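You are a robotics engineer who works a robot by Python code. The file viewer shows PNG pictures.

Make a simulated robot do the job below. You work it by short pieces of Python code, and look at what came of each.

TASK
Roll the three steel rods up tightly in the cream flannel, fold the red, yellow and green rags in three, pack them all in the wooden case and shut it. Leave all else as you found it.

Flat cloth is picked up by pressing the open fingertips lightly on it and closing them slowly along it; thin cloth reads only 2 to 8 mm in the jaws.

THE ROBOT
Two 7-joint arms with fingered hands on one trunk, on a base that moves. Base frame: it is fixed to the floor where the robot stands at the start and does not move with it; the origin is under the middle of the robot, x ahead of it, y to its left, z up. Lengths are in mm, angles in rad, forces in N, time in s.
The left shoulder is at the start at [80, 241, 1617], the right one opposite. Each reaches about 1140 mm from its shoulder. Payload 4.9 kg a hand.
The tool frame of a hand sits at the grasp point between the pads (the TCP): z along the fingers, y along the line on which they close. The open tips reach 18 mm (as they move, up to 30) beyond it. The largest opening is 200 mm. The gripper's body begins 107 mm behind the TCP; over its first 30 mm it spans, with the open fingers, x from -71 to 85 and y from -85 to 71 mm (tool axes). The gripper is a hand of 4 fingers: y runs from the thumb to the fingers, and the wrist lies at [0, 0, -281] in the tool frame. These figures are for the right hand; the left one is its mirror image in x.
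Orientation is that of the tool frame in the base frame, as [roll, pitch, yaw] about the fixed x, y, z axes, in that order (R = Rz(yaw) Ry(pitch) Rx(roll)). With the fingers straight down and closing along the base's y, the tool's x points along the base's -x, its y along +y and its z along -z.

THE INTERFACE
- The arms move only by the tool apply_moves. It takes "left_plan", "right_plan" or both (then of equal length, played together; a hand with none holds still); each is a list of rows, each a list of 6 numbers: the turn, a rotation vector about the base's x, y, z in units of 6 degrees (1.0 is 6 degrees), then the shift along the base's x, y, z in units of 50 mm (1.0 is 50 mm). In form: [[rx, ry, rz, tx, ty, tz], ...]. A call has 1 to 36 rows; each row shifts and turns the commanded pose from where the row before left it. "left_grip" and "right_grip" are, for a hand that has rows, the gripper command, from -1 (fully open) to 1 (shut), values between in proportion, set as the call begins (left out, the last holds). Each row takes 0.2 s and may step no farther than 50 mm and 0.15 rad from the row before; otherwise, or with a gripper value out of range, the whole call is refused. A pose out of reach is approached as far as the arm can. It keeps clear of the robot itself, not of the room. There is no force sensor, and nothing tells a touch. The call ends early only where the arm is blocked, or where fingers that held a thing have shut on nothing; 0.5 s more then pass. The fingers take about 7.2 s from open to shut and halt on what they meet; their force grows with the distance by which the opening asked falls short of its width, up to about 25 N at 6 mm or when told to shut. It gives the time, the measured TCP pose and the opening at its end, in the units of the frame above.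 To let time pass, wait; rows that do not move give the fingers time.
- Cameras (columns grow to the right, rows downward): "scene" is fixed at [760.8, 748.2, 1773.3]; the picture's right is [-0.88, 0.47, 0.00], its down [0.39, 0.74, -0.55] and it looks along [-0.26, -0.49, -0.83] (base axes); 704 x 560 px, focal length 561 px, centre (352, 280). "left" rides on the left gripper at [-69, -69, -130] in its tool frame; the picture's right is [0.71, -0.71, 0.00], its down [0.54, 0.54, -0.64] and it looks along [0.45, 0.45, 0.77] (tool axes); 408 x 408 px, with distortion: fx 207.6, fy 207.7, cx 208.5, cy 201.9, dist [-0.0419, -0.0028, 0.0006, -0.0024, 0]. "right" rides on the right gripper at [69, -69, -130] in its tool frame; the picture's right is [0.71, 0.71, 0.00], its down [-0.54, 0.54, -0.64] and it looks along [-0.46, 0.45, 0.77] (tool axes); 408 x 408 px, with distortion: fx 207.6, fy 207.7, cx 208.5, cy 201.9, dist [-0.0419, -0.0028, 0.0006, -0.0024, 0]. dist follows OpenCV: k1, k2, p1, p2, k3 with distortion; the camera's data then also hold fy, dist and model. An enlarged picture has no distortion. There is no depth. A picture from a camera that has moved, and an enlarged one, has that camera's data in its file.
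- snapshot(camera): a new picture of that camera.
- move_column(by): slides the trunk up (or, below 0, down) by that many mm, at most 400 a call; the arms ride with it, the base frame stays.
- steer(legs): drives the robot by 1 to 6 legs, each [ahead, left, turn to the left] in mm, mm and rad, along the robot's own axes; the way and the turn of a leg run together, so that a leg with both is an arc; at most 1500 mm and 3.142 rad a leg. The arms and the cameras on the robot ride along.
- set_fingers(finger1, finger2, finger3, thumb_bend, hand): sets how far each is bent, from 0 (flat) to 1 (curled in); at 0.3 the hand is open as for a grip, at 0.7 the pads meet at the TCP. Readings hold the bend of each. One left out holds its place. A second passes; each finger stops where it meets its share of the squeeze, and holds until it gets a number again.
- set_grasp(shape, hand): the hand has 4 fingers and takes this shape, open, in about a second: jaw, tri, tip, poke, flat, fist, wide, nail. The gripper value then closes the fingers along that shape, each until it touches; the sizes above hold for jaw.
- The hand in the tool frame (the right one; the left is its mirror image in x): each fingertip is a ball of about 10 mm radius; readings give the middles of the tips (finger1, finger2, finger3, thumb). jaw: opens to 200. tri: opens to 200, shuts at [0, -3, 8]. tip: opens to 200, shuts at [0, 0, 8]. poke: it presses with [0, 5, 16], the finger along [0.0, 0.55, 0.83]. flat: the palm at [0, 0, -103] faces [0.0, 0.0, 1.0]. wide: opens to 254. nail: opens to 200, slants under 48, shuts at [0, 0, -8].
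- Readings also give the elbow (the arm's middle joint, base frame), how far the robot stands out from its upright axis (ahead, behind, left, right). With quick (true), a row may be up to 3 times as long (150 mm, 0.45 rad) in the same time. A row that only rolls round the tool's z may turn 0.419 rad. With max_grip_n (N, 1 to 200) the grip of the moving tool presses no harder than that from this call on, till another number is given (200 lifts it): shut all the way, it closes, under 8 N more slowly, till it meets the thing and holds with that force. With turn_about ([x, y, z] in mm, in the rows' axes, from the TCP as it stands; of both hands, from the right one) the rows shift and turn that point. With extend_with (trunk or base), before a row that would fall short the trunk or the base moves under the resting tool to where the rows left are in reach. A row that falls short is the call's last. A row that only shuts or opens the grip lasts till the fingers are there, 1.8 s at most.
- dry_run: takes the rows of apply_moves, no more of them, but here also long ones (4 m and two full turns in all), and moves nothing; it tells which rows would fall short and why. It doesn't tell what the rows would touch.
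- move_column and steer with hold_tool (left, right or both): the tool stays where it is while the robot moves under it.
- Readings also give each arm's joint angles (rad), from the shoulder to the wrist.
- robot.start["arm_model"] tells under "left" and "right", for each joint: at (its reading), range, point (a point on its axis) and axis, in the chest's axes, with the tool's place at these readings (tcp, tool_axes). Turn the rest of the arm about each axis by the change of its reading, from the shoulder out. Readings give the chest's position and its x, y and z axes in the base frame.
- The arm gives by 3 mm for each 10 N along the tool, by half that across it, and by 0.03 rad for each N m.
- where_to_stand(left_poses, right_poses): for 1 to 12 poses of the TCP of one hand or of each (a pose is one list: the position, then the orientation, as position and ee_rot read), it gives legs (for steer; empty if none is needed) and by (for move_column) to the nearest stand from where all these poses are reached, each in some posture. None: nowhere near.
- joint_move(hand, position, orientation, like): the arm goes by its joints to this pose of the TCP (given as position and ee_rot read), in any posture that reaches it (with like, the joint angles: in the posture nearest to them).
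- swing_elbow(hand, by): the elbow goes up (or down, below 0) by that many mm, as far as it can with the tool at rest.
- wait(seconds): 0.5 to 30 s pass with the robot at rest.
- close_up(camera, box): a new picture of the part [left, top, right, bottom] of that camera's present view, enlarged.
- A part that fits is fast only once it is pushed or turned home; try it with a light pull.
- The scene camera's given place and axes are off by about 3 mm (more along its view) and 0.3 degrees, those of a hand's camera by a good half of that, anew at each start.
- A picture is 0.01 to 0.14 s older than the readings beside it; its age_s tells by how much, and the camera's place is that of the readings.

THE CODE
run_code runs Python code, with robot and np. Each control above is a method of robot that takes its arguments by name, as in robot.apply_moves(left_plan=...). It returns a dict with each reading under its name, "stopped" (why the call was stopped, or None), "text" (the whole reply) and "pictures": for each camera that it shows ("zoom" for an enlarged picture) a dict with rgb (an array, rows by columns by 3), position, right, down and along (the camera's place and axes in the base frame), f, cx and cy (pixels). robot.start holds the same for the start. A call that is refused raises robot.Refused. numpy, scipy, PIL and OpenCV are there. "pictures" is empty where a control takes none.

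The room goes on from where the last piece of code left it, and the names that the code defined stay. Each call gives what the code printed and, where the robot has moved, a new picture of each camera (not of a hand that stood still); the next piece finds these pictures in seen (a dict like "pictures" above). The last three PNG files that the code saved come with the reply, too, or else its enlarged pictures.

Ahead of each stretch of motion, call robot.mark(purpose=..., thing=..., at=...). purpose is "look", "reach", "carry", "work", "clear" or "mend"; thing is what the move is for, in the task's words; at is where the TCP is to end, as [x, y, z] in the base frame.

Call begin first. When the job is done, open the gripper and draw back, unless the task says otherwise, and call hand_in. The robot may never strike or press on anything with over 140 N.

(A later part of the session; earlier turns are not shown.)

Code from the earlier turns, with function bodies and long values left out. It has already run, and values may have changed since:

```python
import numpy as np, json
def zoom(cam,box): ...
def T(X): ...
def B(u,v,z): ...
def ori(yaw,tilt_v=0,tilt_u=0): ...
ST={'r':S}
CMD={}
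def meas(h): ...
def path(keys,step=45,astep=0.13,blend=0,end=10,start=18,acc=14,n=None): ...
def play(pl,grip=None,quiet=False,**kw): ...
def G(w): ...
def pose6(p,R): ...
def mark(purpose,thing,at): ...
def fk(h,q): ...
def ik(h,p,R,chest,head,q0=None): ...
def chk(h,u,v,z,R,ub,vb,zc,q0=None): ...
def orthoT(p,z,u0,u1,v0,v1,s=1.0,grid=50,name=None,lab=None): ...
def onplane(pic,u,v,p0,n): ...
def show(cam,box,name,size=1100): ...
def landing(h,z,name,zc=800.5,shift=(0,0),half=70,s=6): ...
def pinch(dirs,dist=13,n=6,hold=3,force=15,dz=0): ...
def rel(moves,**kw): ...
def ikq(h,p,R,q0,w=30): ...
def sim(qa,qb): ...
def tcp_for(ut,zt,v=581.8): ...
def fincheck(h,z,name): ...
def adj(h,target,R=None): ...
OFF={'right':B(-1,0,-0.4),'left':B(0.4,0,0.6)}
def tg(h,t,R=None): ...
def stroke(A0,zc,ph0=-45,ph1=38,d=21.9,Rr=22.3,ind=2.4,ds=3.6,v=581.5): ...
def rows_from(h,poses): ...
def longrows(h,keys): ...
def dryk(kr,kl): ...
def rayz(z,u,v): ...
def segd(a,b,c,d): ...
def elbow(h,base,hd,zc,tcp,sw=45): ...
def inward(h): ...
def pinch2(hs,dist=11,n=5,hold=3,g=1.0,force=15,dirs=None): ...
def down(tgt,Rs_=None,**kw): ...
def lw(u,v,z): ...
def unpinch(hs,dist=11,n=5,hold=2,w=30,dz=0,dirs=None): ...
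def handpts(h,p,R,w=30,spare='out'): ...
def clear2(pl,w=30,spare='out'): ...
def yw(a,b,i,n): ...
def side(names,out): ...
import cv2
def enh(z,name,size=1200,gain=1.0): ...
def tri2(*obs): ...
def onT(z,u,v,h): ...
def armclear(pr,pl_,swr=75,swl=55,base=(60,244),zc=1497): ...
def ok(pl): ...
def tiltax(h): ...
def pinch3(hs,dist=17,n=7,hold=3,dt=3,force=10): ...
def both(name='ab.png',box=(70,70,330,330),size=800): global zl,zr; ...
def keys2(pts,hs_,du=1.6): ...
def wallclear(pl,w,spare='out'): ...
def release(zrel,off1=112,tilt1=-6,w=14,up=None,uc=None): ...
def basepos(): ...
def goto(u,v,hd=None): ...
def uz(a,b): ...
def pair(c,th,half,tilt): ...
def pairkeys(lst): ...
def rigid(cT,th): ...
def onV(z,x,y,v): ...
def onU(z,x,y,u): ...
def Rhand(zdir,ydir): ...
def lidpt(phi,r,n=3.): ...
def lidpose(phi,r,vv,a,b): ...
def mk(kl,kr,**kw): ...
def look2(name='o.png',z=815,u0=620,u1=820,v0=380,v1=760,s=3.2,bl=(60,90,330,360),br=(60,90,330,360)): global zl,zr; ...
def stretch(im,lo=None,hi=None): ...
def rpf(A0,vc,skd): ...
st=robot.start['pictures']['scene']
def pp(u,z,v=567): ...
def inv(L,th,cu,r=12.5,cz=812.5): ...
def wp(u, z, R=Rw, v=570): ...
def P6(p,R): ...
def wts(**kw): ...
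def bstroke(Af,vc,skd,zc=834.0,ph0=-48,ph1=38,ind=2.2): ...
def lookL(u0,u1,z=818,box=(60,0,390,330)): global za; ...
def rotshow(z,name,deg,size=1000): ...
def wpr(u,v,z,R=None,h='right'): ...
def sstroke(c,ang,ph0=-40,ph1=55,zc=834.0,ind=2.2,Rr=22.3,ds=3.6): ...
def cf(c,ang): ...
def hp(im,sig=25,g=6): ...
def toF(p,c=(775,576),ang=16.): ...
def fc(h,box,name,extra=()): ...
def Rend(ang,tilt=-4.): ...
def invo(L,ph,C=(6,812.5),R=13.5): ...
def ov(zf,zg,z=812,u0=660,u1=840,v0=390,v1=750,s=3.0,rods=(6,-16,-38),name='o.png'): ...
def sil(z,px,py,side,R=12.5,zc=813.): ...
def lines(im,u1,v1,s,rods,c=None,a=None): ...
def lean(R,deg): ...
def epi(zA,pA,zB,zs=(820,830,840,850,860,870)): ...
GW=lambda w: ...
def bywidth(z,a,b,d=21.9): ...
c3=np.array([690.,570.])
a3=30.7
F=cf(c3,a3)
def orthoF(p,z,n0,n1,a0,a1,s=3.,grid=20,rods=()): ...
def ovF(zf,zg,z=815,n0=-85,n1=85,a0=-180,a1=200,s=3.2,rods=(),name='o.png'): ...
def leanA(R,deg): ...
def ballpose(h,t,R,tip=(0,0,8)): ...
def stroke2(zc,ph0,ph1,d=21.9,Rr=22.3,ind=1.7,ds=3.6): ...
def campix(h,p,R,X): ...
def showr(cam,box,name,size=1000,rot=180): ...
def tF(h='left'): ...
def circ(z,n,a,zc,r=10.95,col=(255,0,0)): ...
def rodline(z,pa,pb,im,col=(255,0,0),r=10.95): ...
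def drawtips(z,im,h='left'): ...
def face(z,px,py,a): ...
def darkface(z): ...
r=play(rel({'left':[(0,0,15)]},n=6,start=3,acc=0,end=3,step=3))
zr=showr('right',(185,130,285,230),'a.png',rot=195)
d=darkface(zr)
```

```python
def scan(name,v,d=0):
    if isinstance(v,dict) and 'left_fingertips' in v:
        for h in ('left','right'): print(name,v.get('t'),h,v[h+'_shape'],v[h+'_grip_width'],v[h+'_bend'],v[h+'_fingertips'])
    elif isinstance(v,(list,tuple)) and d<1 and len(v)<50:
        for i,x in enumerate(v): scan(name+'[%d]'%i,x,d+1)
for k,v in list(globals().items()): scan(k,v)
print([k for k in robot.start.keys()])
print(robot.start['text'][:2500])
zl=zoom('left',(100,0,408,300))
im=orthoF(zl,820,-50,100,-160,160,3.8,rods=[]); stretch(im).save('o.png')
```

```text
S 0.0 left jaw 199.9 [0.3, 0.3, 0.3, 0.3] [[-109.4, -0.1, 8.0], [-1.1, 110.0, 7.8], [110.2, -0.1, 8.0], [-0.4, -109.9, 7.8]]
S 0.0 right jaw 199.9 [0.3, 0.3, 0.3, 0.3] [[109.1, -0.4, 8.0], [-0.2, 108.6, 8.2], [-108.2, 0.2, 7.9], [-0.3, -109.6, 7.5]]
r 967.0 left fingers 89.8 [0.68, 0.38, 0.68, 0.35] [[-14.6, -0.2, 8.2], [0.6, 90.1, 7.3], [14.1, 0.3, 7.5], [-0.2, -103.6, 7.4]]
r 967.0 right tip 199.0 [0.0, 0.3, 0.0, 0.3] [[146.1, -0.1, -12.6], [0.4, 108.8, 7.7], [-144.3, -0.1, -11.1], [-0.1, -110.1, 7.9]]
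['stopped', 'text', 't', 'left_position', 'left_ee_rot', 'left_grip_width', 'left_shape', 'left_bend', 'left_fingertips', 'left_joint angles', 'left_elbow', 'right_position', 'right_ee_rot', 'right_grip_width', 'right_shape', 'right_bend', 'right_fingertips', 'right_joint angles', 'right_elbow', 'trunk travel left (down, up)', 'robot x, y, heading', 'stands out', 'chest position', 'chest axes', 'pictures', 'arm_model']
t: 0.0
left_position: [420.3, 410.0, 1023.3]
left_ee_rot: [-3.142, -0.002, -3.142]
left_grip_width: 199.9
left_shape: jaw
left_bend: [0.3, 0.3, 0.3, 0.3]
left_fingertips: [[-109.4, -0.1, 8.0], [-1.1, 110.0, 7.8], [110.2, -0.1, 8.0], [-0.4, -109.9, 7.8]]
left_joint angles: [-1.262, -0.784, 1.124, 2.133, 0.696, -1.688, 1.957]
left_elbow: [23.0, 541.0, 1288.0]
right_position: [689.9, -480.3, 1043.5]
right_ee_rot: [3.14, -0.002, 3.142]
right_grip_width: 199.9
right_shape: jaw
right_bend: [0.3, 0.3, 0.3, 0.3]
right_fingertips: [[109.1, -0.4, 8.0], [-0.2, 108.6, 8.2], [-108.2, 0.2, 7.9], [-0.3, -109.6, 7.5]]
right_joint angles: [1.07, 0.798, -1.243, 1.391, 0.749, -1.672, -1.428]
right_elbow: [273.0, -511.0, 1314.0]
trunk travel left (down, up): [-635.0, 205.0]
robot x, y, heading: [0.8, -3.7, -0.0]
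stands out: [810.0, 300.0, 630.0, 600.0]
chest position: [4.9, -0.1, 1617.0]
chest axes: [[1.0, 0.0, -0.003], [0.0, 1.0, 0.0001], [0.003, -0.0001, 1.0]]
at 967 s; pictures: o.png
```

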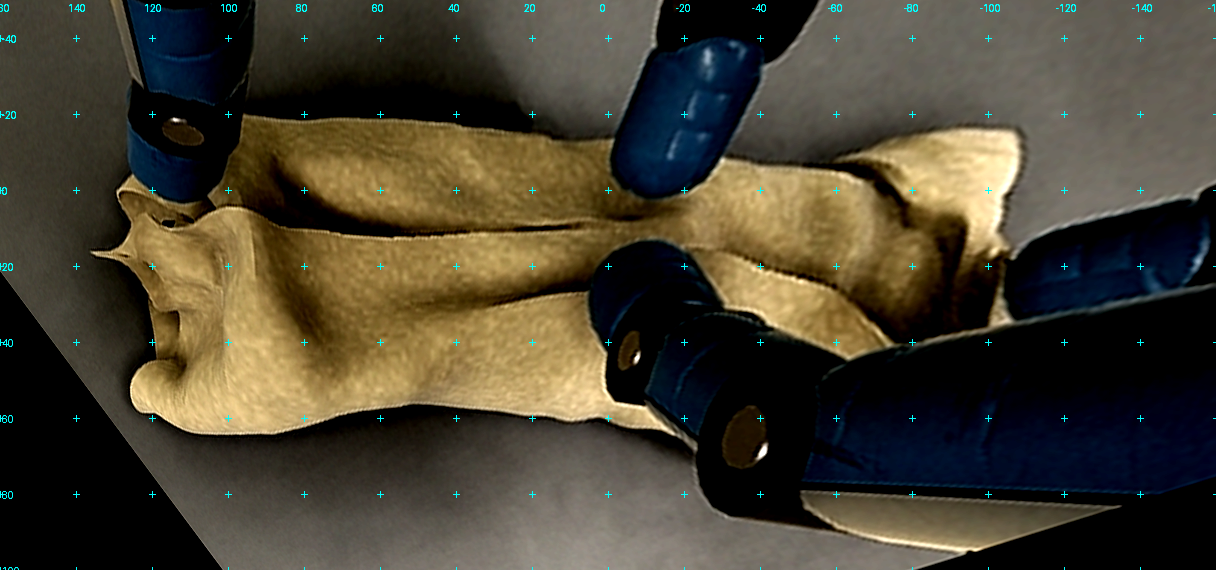

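```python
c4=F(21.5,4,0)[:2]; a4=37.5
def frame(c,ang):
    a=np.array([np.sin(np.radians(ang)),np.cos(np.radians(ang))]); n=np.array([-a[1],a[0]])
    return lambda s,t,z:(c[0]+s*n[0]+t*a[0],c[1]+s*n[1]+t*a[1],z)
F4=frame(c4,a4); print(c4,F4(10,0,0),F(31.5,4,0))
QL=ori(-a4-270); QR=ori(-a4+90)
OFF['left']=meas('left')[0]-CMD['left'][0]
pl=path({'left':[tg('left',F4(0,25,885),ori(-235)),tg('left',F4(0,80,890),QL)]},step=30,blend=10)
print(len(pl['left']),ok(pl),clear2(pl,200))
pr=path({'right':[tg('right',F4(0,-170,900),ori(10)),tg('right',F4(0,-80,890),QR)]},step=30,blend=10); print(ok(pr))
```

```text
(np.float64(673.5553478323136), np.float64(584.4160818214871)) (np.float64(665.6218144294013), np.float64(590.5036961115743), 0) (np.float64(664.9568251163449), np.float64(589.5215110006031), 0)
14 True [95, 102, 111, 121, 132, 146, 160, 168, 156, 145, 136, 130, 128, 127]
True
at 967 s; pictures: scene
```

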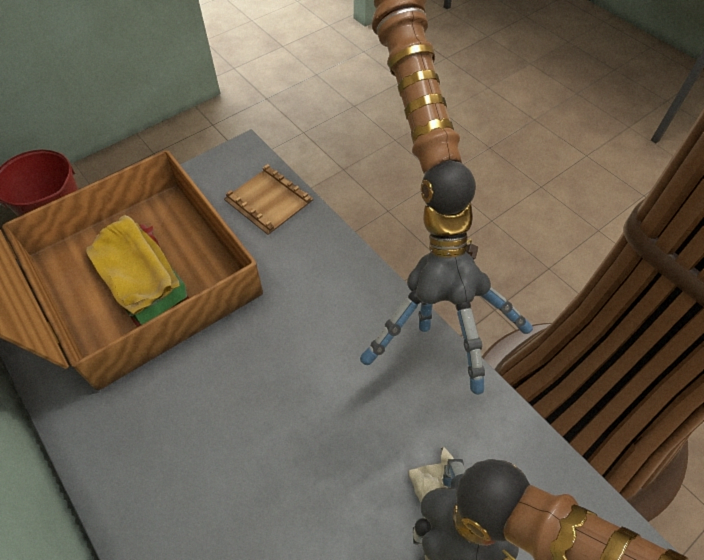

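```python
mark('mend','the flannel roll: take a two-handed hold',B(*F4(0,80,827)))
pl=path({'left':[(CMD['left'][0]+B(0,0,18),CMD['left'][1]),tg('left',F4(0,25,890),ori(-240)),tg('left',F4(0,80,893),QL)]},step=30,blend=6)
r=play({'left':pl['left'][:3]},quiet=True)
r=robot.set_fingers(finger1=0.52,finger2=0.5,finger3=1.0,thumb_bend=0.5,hand='left'); ST['r']=r; print(r['t'],r['left_bend'],r['left_fingertips'])
r=play({'left':pl['left'][3:]}); print(r['left_fingertips'])
zr=showr('right',(150,110,350,310),'a.png',rot=195)
zl=show('left',(0,0,408,408),'c.png',1200)
```

```text
969.4 [0.61, 0.5, 0.87, 0.5] [[-34.2, 0.3, 6.6], [-0.2, 61.3, 8.2], [-23.0, -0.6, -24.0], [-0.4, -60.5, 7.5]]
left t=972.0 T [722.9 648.5 892.6] err [ 2.4 -0.8 -1.6] rot err 0.2 w 66.5 fingers bend [0.52, 0.5, 1.0, 0.5] q [0.438, 1.44, -2.18, 1.531, 1.435, -0.962, -2.615]
[[-55.1, 0.0, 7.9], [-0.2, 61.3, 8.2], [-26.2, -0.7, -57.0], [-0.4, -60.5, 7.5]]
at 972 s; pictures: scene, left, a.png, c.png
```

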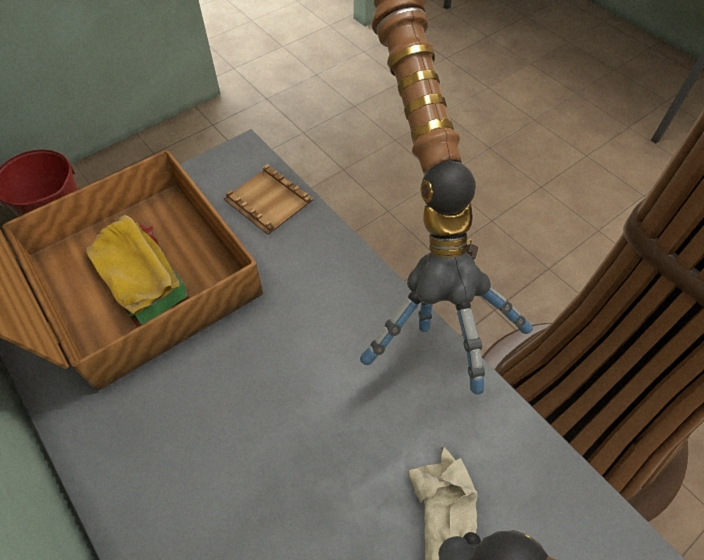

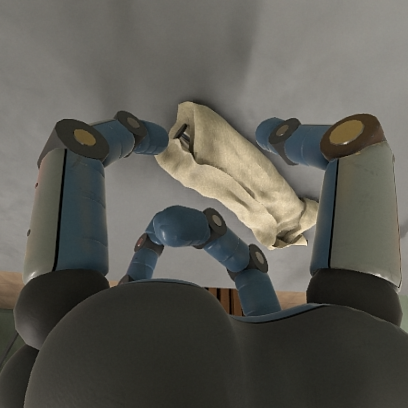

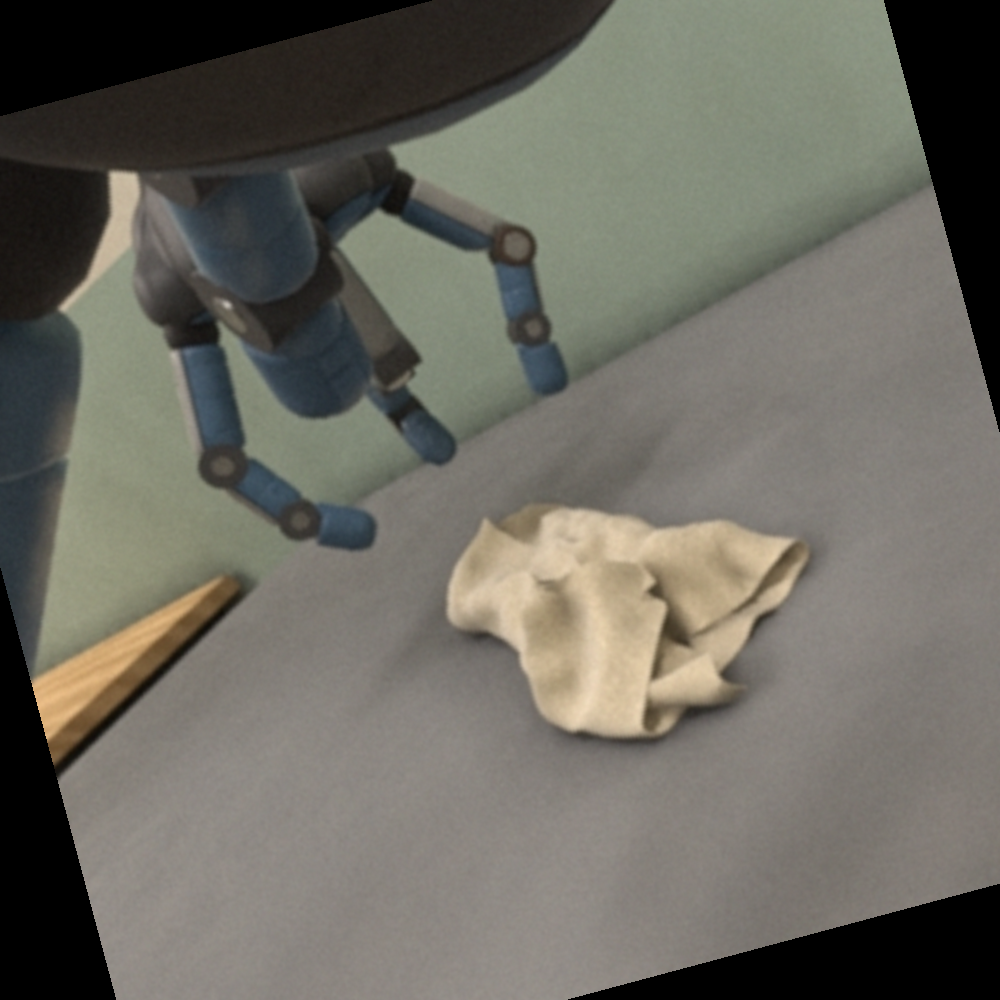

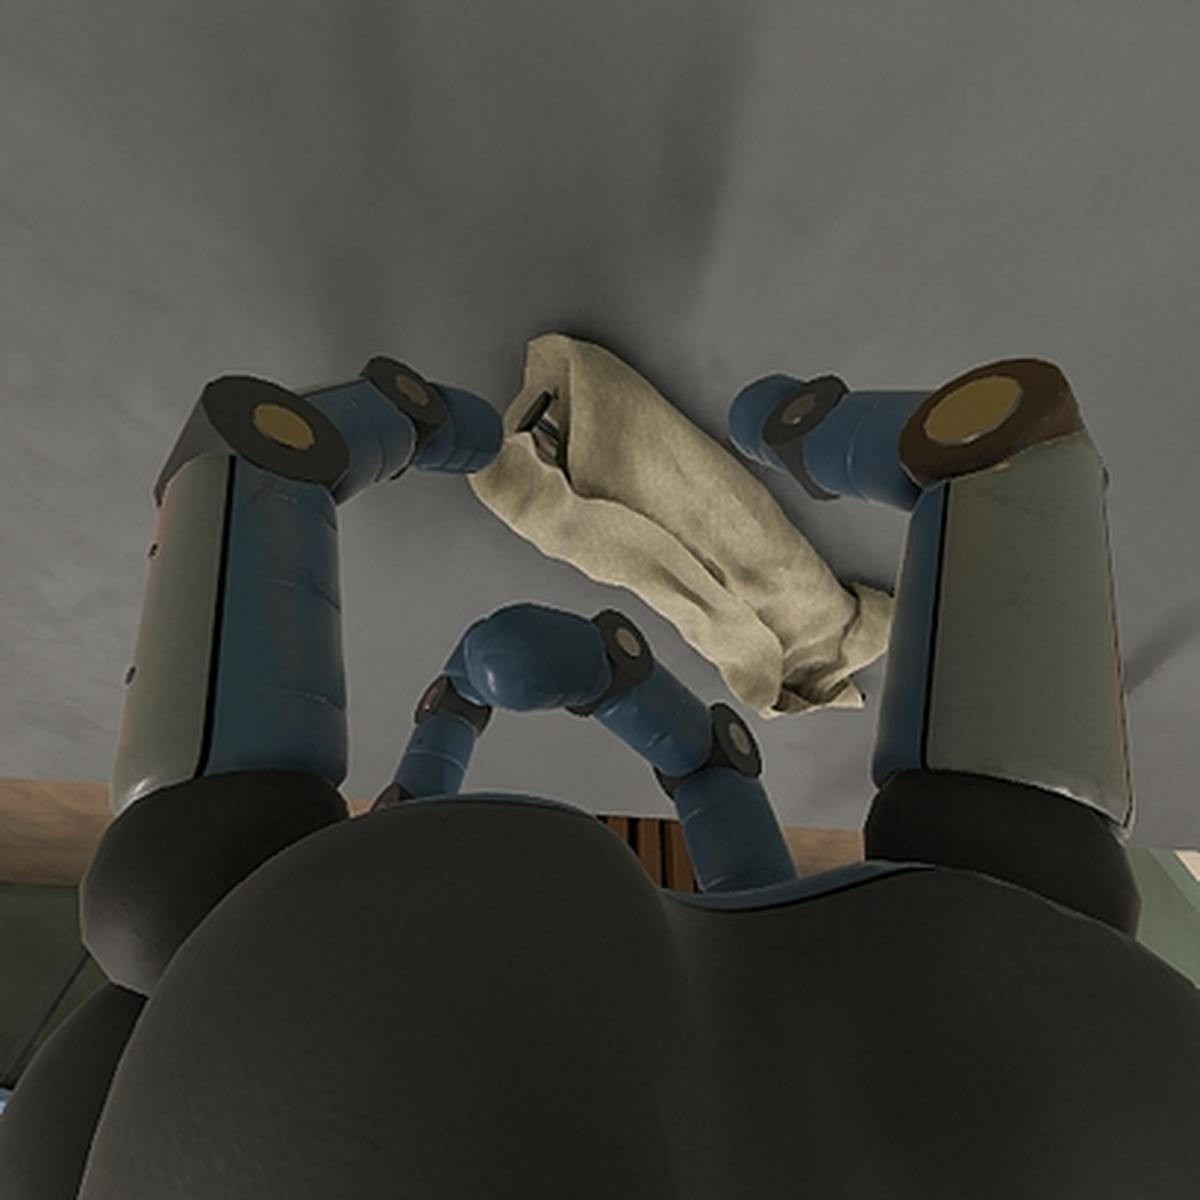

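```python
c3o,a3o,Fo=c3,a3,F
c3,a3=tuple(c4),a4; F=F4
nv=B(*F(1,0,0))-B(*F(0,0,0)); av=B(*F(0,1,0))-B(*F(0,0,0))
zl=show('left',(140,80,340,260),'a.png',1300)
zs=show('scene',(385,435,510,560),'b.png',1000)
ovF(zl,zs,z=818,n0=-70,n1=70,a0=-160,a1=160,s=3.8,rods=[(-21.9,-100,100),(0,-100,100),(21.9,-100,100)],name='o.png')
z1=show('left',(150,90,220,170),'b.png',1000)
print(toF(T(np.array(zl['position'])),c3,a3),zl['position'][2])
```

```text
[-69.5 149.7] 1022.8
at 972 s; pictures: a.png, o.png, b.png
```

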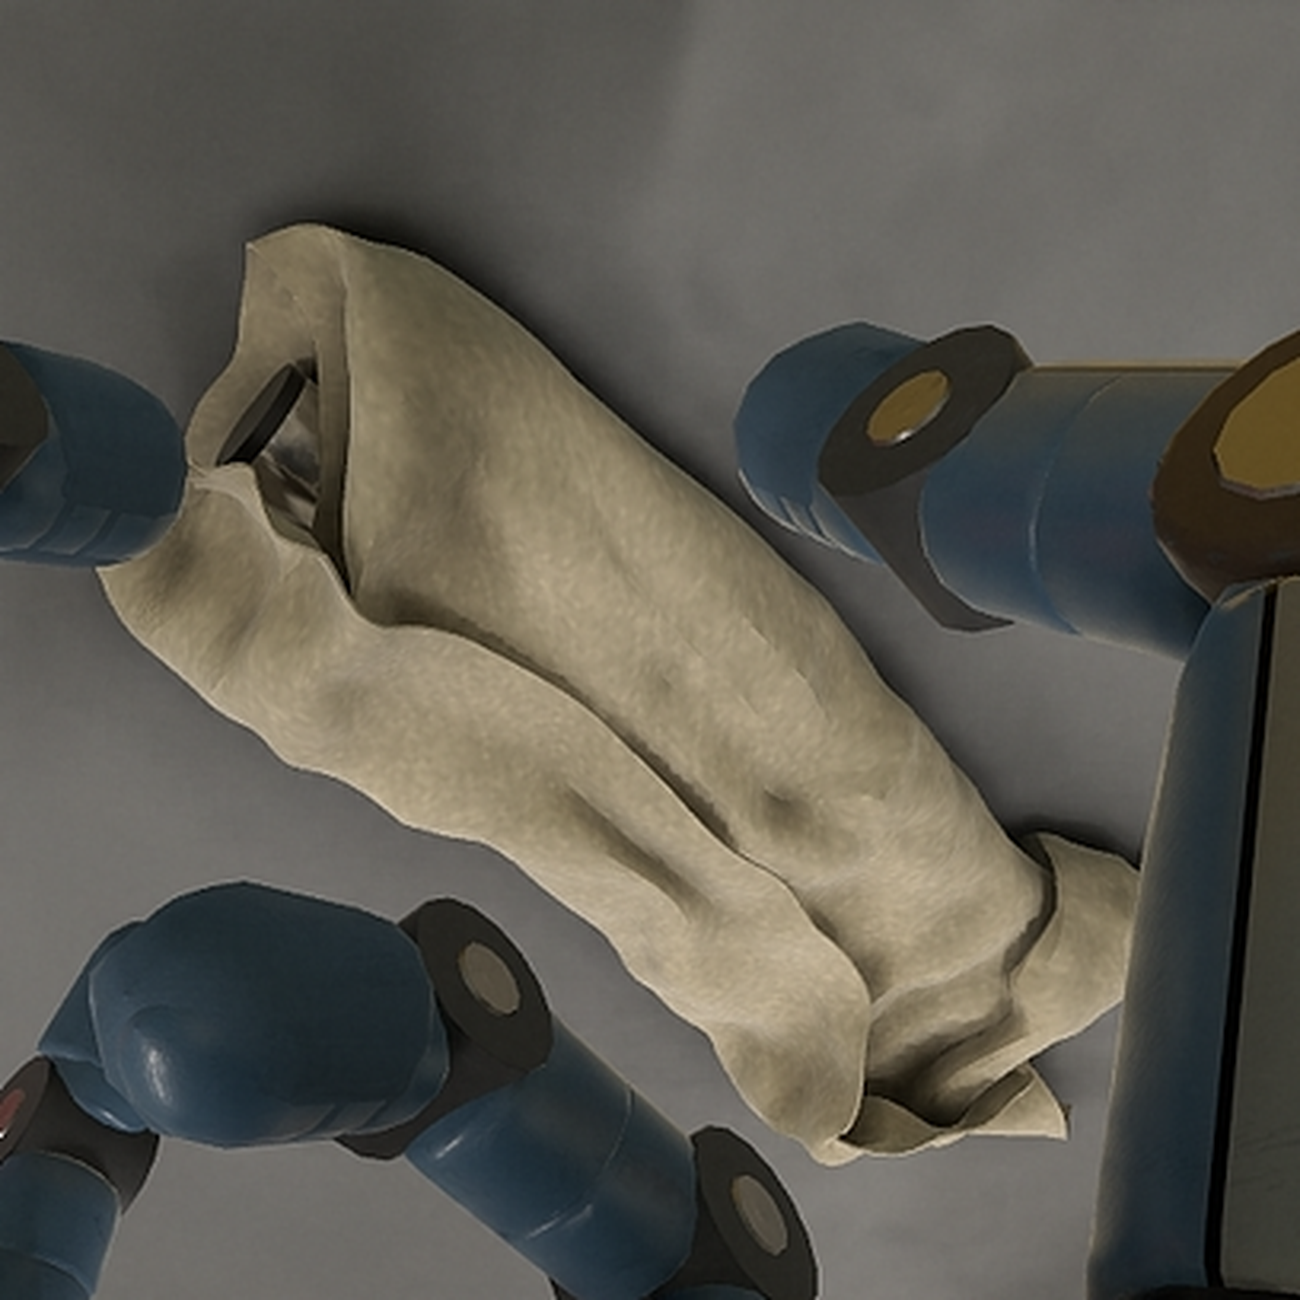

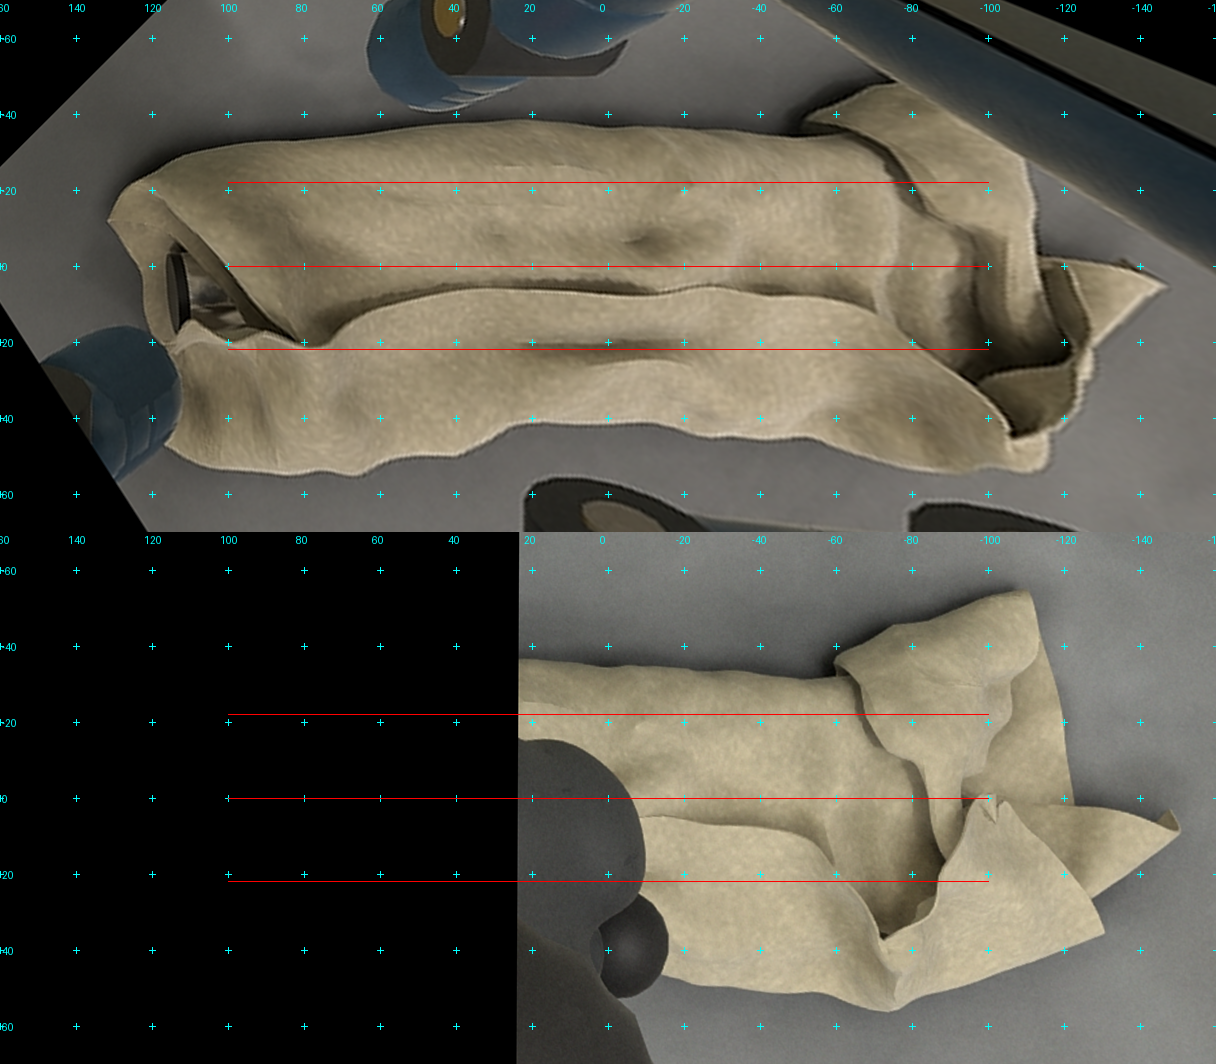

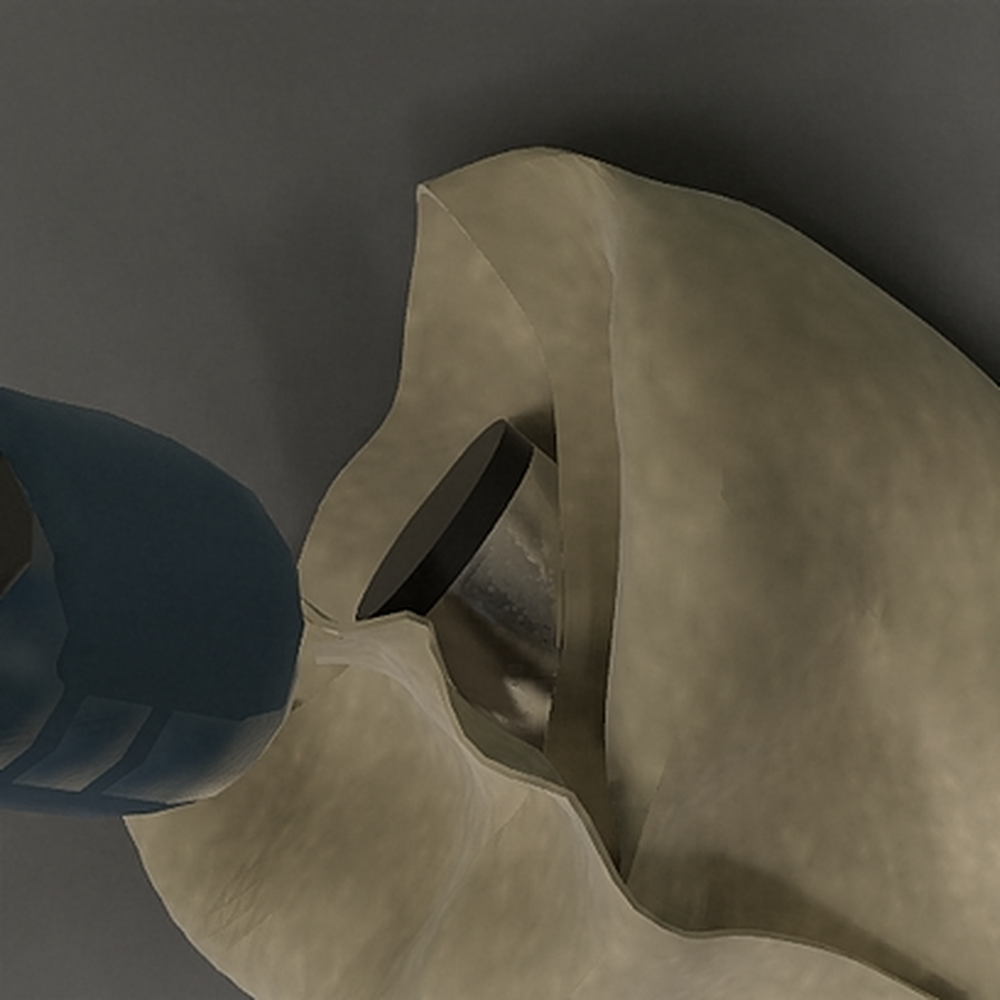

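```python
c3=tuple(F(6.5,0,0)[:2]); a3=36.7; F=frame(c3,a3); nv=B(*F(1,0,0))-B(*F(0,0,0)); av=B(*F(0,1,0))-B(*F(0,0,0)); print(c3)
QL=ori(-a3-270); QR=ori(-a3+90)
mark('reach','the flannel roll with the steel rods',B(*F(0,-80,820)))
r=robot.set_fingers(finger1=0.52,finger2=0.47,finger3=1.0,thumb_bend=0.47,hand='right'); ST['r']=r; print(r['t'],r['right_bend'],r['right_fingertips'])
OFF['right']=meas('right')[0]-CMD['right'][0]
pr=path({'right':[tg('right',F(20,-215,915),leanA(ori(15),15)),tg('right',F(0,-165,895),QR)]},step=22,blend=10); print(len(pr['right']),ok(pr))
r=play(pr); print(r['right_fingertips'])
```

```text
(np.float64(668.3985511204206), np.float64(588.3730311100437))
973.3 [0.32, 0.4, 0.31, 0.34] [[105.4, 0.0, 9.9], [0.6, 83.5, 12.0], [-106.6, 0.2, 11.1], [-0.7, -81.6, 10.8]]
12 True
right t=976.9 T [570.1 455.5 894.6] err [-0.9 -0.  -0.2] rot err 0.3 w 72.1 fingers bend [0.52, 0.47, 0.93, 0.47] q [0.494, 1.473, -2.286, 1.944, 1.154, -0.956, -0.883]
[[54.8, -0.2, 8.7], [0.4, 68.1, 8.0], [26.9, 0.0, -40.2], [-0.1, -66.7, 7.9]]
at 977 s; pictures: scene, right
```

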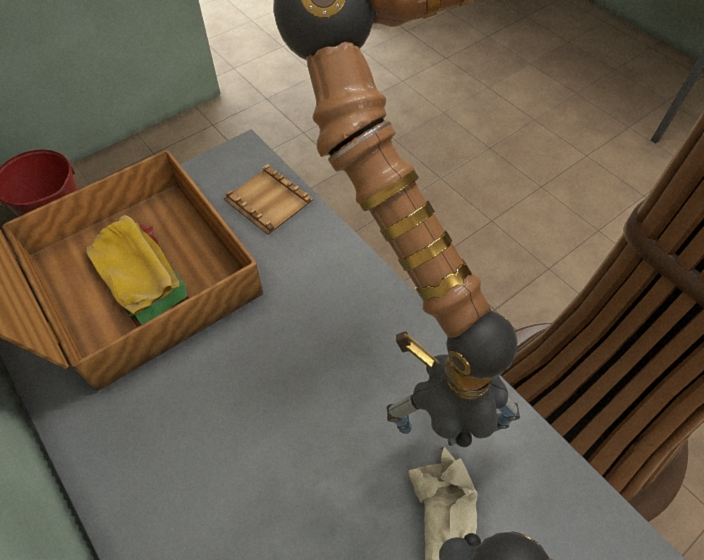

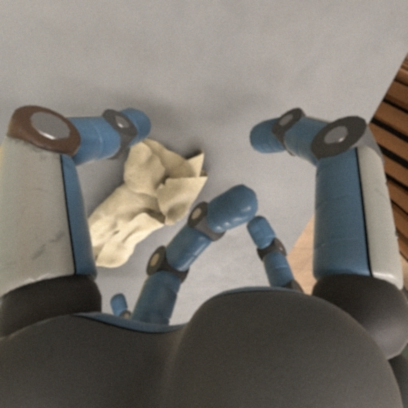

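```python
for h in ('left','right'): OFF[h]=meas(h)[0]-CMD[h][0]
pl=path({'right':[tg('right',F(0,-90,880),QR),tg('right',F(0,-80,850),QR)],'left':[tg('left',F(0,80,880),QL),tg('left',F(0,80,850),QL)]},step=25,blend=8,end=6)
print(len(pl['left']),ok(pl))
r=play(pl); print(r['right_fingertips'],r['left_fingertips']); print(tF('left'),tF('right'))
zl=show('left',(60,40,360,340),'a.png',1100); zr=show('right',(50,40,350,340),'b.png',1100)
```

```text
6 True
right t=979.2 T [620.5 524.5 850.1] err [-1.   0.3 -0.1] rot err 0.3 w 72.1 fingers bend [0.52, 0.47, 1.0, 0.47] q [0.328, 1.374, -2.238, 1.674, 1.243, -0.944, -0.981]
left t=979.2 T [716. 652. 850.] err [ 2.3 -0.5 -1.6] rot err 0.4 w 66.5 fingers bend [0.52, 0.5, 1.0, 0.5] q [0.422, 1.381, -2.215, 1.48, 1.398, -0.923, -2.594]
[[54.8, -0.2, 8.7], [0.4, 68.1, 8.0], [25.2, 0.1, -56.9], [-0.1, -66.7, 7.9]] [[-55.1, 0.0, 7.9], [-0.2, 61.3, 8.2], [-26.2, -0.7, -57.0], [-0.4, -60.5, 7.5]]
[[0.1, 134.6, 842.1], [61.1, 79.4, 842.0], [-1.0, 105.7, 907.0], [-60.7, 80.2, 842.3]] [[0.2, -134.6, 841.2], [68.4, -80.1, 842.3], [0.2, -105.3, 906.9], [-66.4, -79.8, 842.0]]
at 979 s; pictures: scene, right, left, a.png, b.png
```

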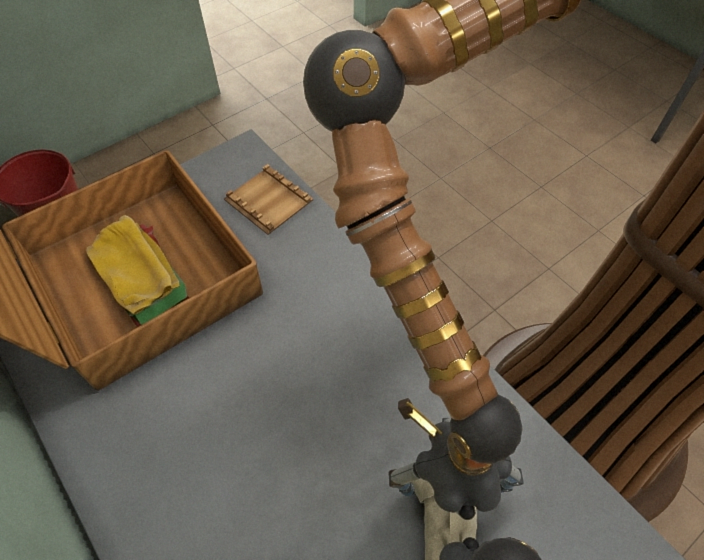

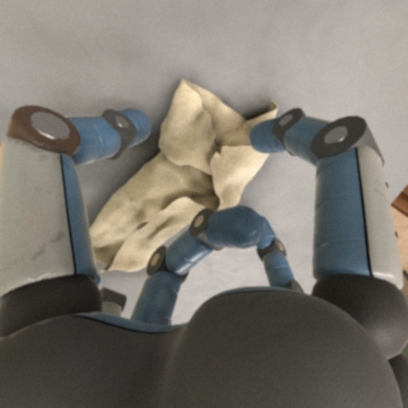

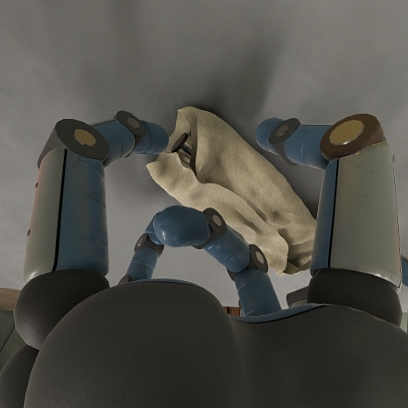

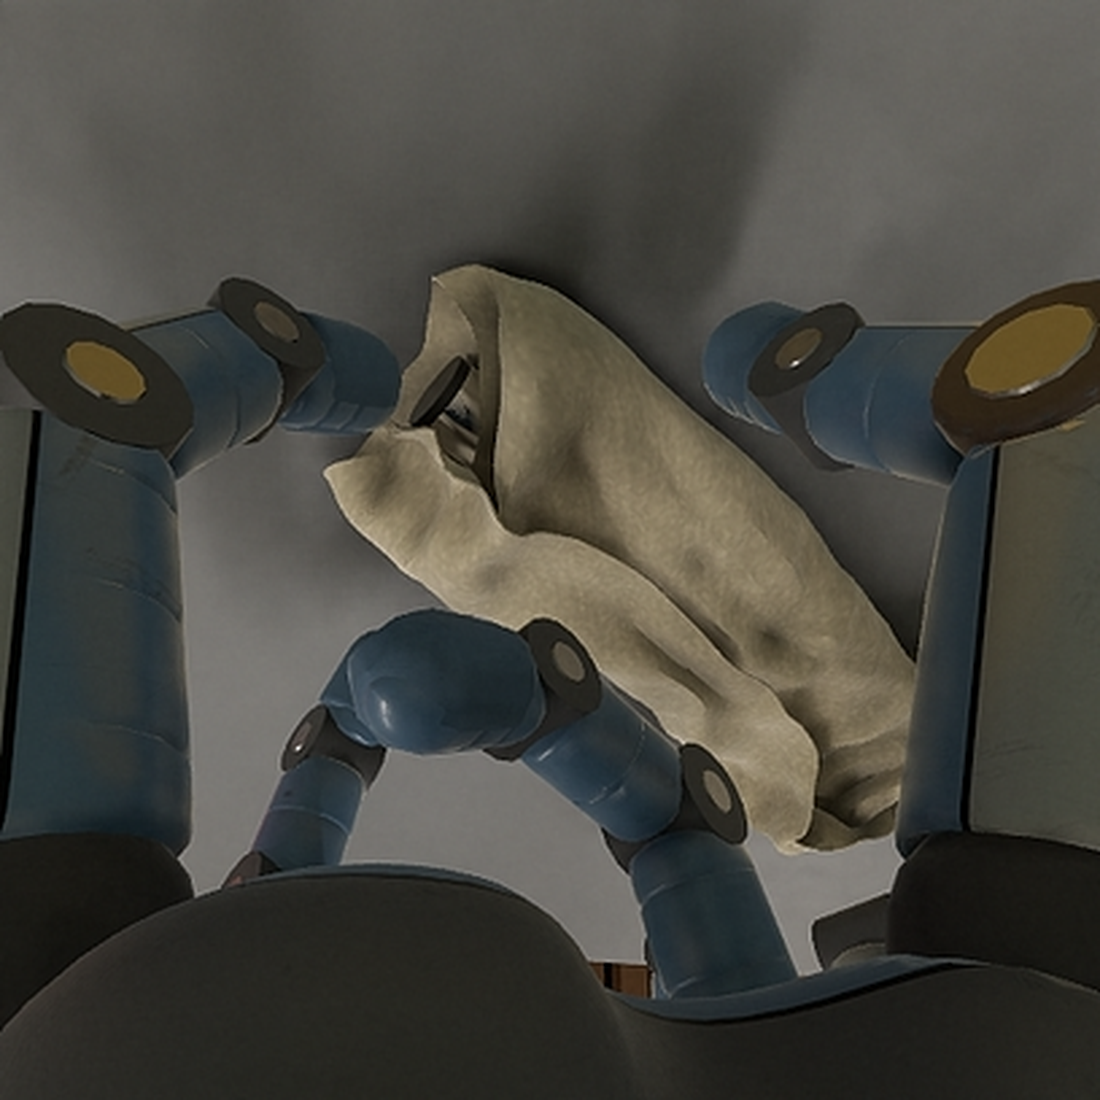

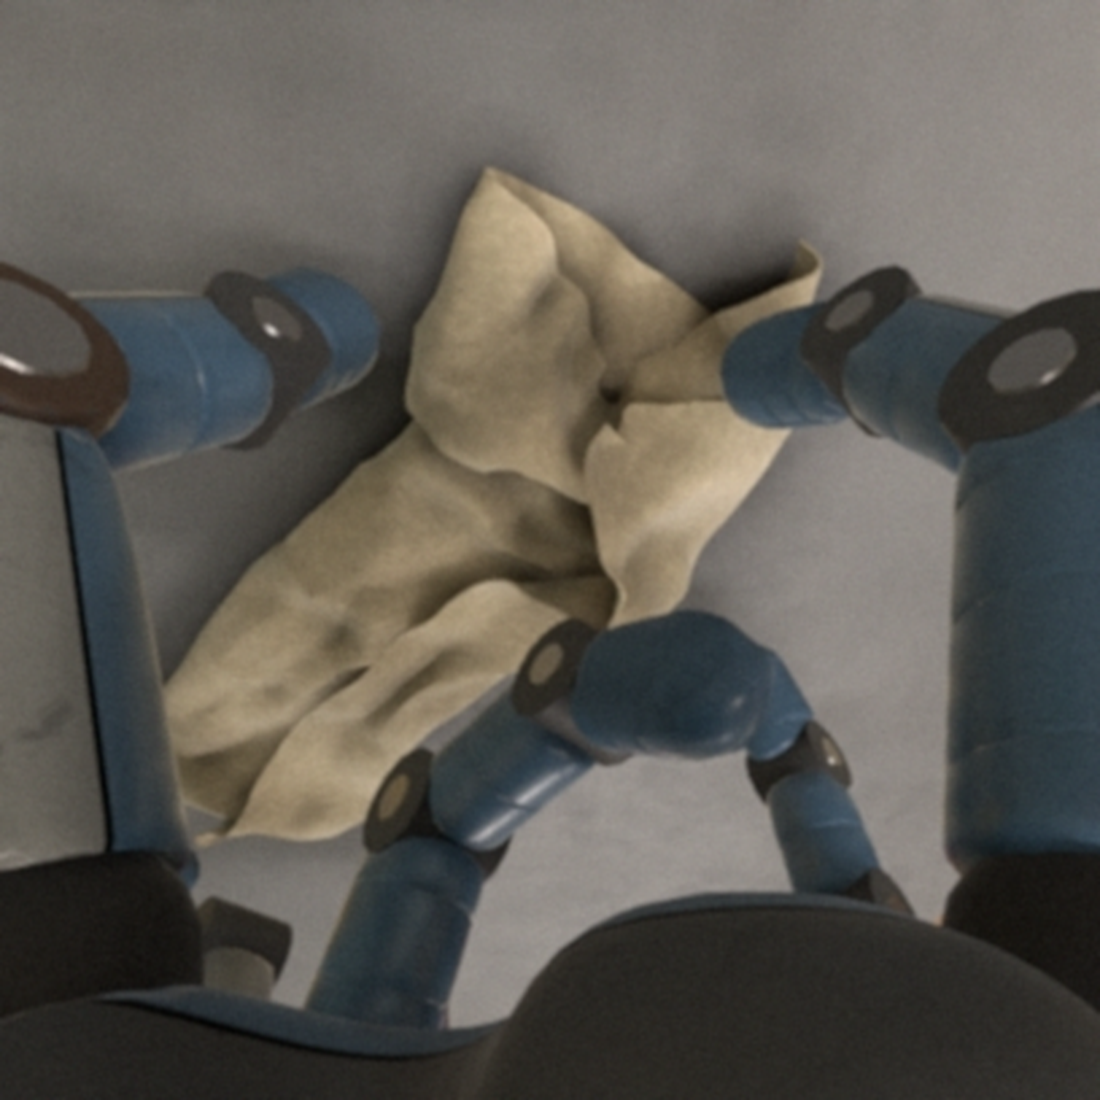

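```python
for h in ('left','right'): OFF[h]=meas(h)[0]-CMD[h][0]
pl=path({'right':[tg('right',F(0,-80,820.8),QR)],'left':[tg('left',F(0,80,820.3),QL)]},step=10,start=6,acc=3,end=2)
r=play(pl); print(tF('left'),tF('right'))
def sf(h,**k):
    r=robot.set_fingers(hand=h,**k); ST['r']=r; st(); return r
def st():
    r=ST['r']
    for h in ('left','right'):
        p=T(meas(h)[0]); print('%.1f'%r['t'],h[0],'TCP',np.r_[toF(p,c3,a3),p[2]].round(1),'err',T(meas(h)[0]-CMD[h][0]-OFF[h]),r[h+'_bend'],'tool',[r[h+'_fingertips'][i] for i in (0,1,3)],'gap %.1f'%(r[h+'_fingertips'][1][1]-r[h+'_fingertips'][3][1]-20))
sf('left',finger2=0.555,thumb_bend=0.555); sf('right',finger2=0.555,thumb_bend=0.555)
zl=show('left',(60,40,360,340),'a.png',1100); zr=show('right',(50,40,350,340),'b.png',1100)
```

```text
right t=980.7 T [620.5 524.8 821. ] err [-1.1  0.9  0.1] rot err 0.3 w 72.1 fingers bend [0.52, 0.47, 1.0, 0.47] q [0.312, 1.321, -2.251, 1.609, 1.223, -0.925, -1.0]
left t=980.7 T [716.3 652.  820.4] err [ 2.4 -1.  -1.5] rot err 0.4 w 66.5 fingers bend [0.52, 0.5, 1.0, 0.5] q [0.401, 1.335, -2.234, 1.412, 1.391, -0.892, -2.616]
[[-0.0, 134.7, 812.4], [61.0, 79.5, 812.4], [-1.1, 106.0, 877.3], [-60.8, 80.3, 812.7]] [[0.5, -134.5, 813.1], [68.5, -79.8, 813.2], [0.4, -104.9, 877.8], [-66.3, -79.6, 812.9]]
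981.6 l TCP [ -0.1  79.6 820.5] err [-0.1 -0.3  0.2] [0.52, 0.55, 1.0, 0.55] tool [[-55.1, 0.0, 7.9], [-0.3, 46.9, 9.2], [0.5, -47.3, 7.7]] gap 74.2
981.6 r TCP [  0.5 -79.7 821. ] err [-0.2  0.5  0.2] [0.52, 0.47, 1.0, 0.47] tool [[55.0, 0.0, 7.8], [0.4, 68.1, 8.0], [-0.1, -66.7, 7.9]] gap 114.8
982.7 l TCP [ -0.2  79.6 820.5] err [-0.1 -0.4  0.2] [0.52, 0.55, 1.0, 0.55] tool [[-55.1, 0.0, 7.9], [-0.3, 46.9, 9.2], [0.5, -47.3, 7.7]] gap 74.2
982.7 r TCP [  0.4 -79.7 821. ] err [-0.1  0.5  0.2] [0.52, 0.55, 1.0, 0.55] tool [[55.0, 0.0, 7.8], [-0.4, 48.7, 9.1], [-0.7, -47.0, 7.9]] gap 75.7
at 983 s; pictures: scene, right, left, a.png, b.png
```

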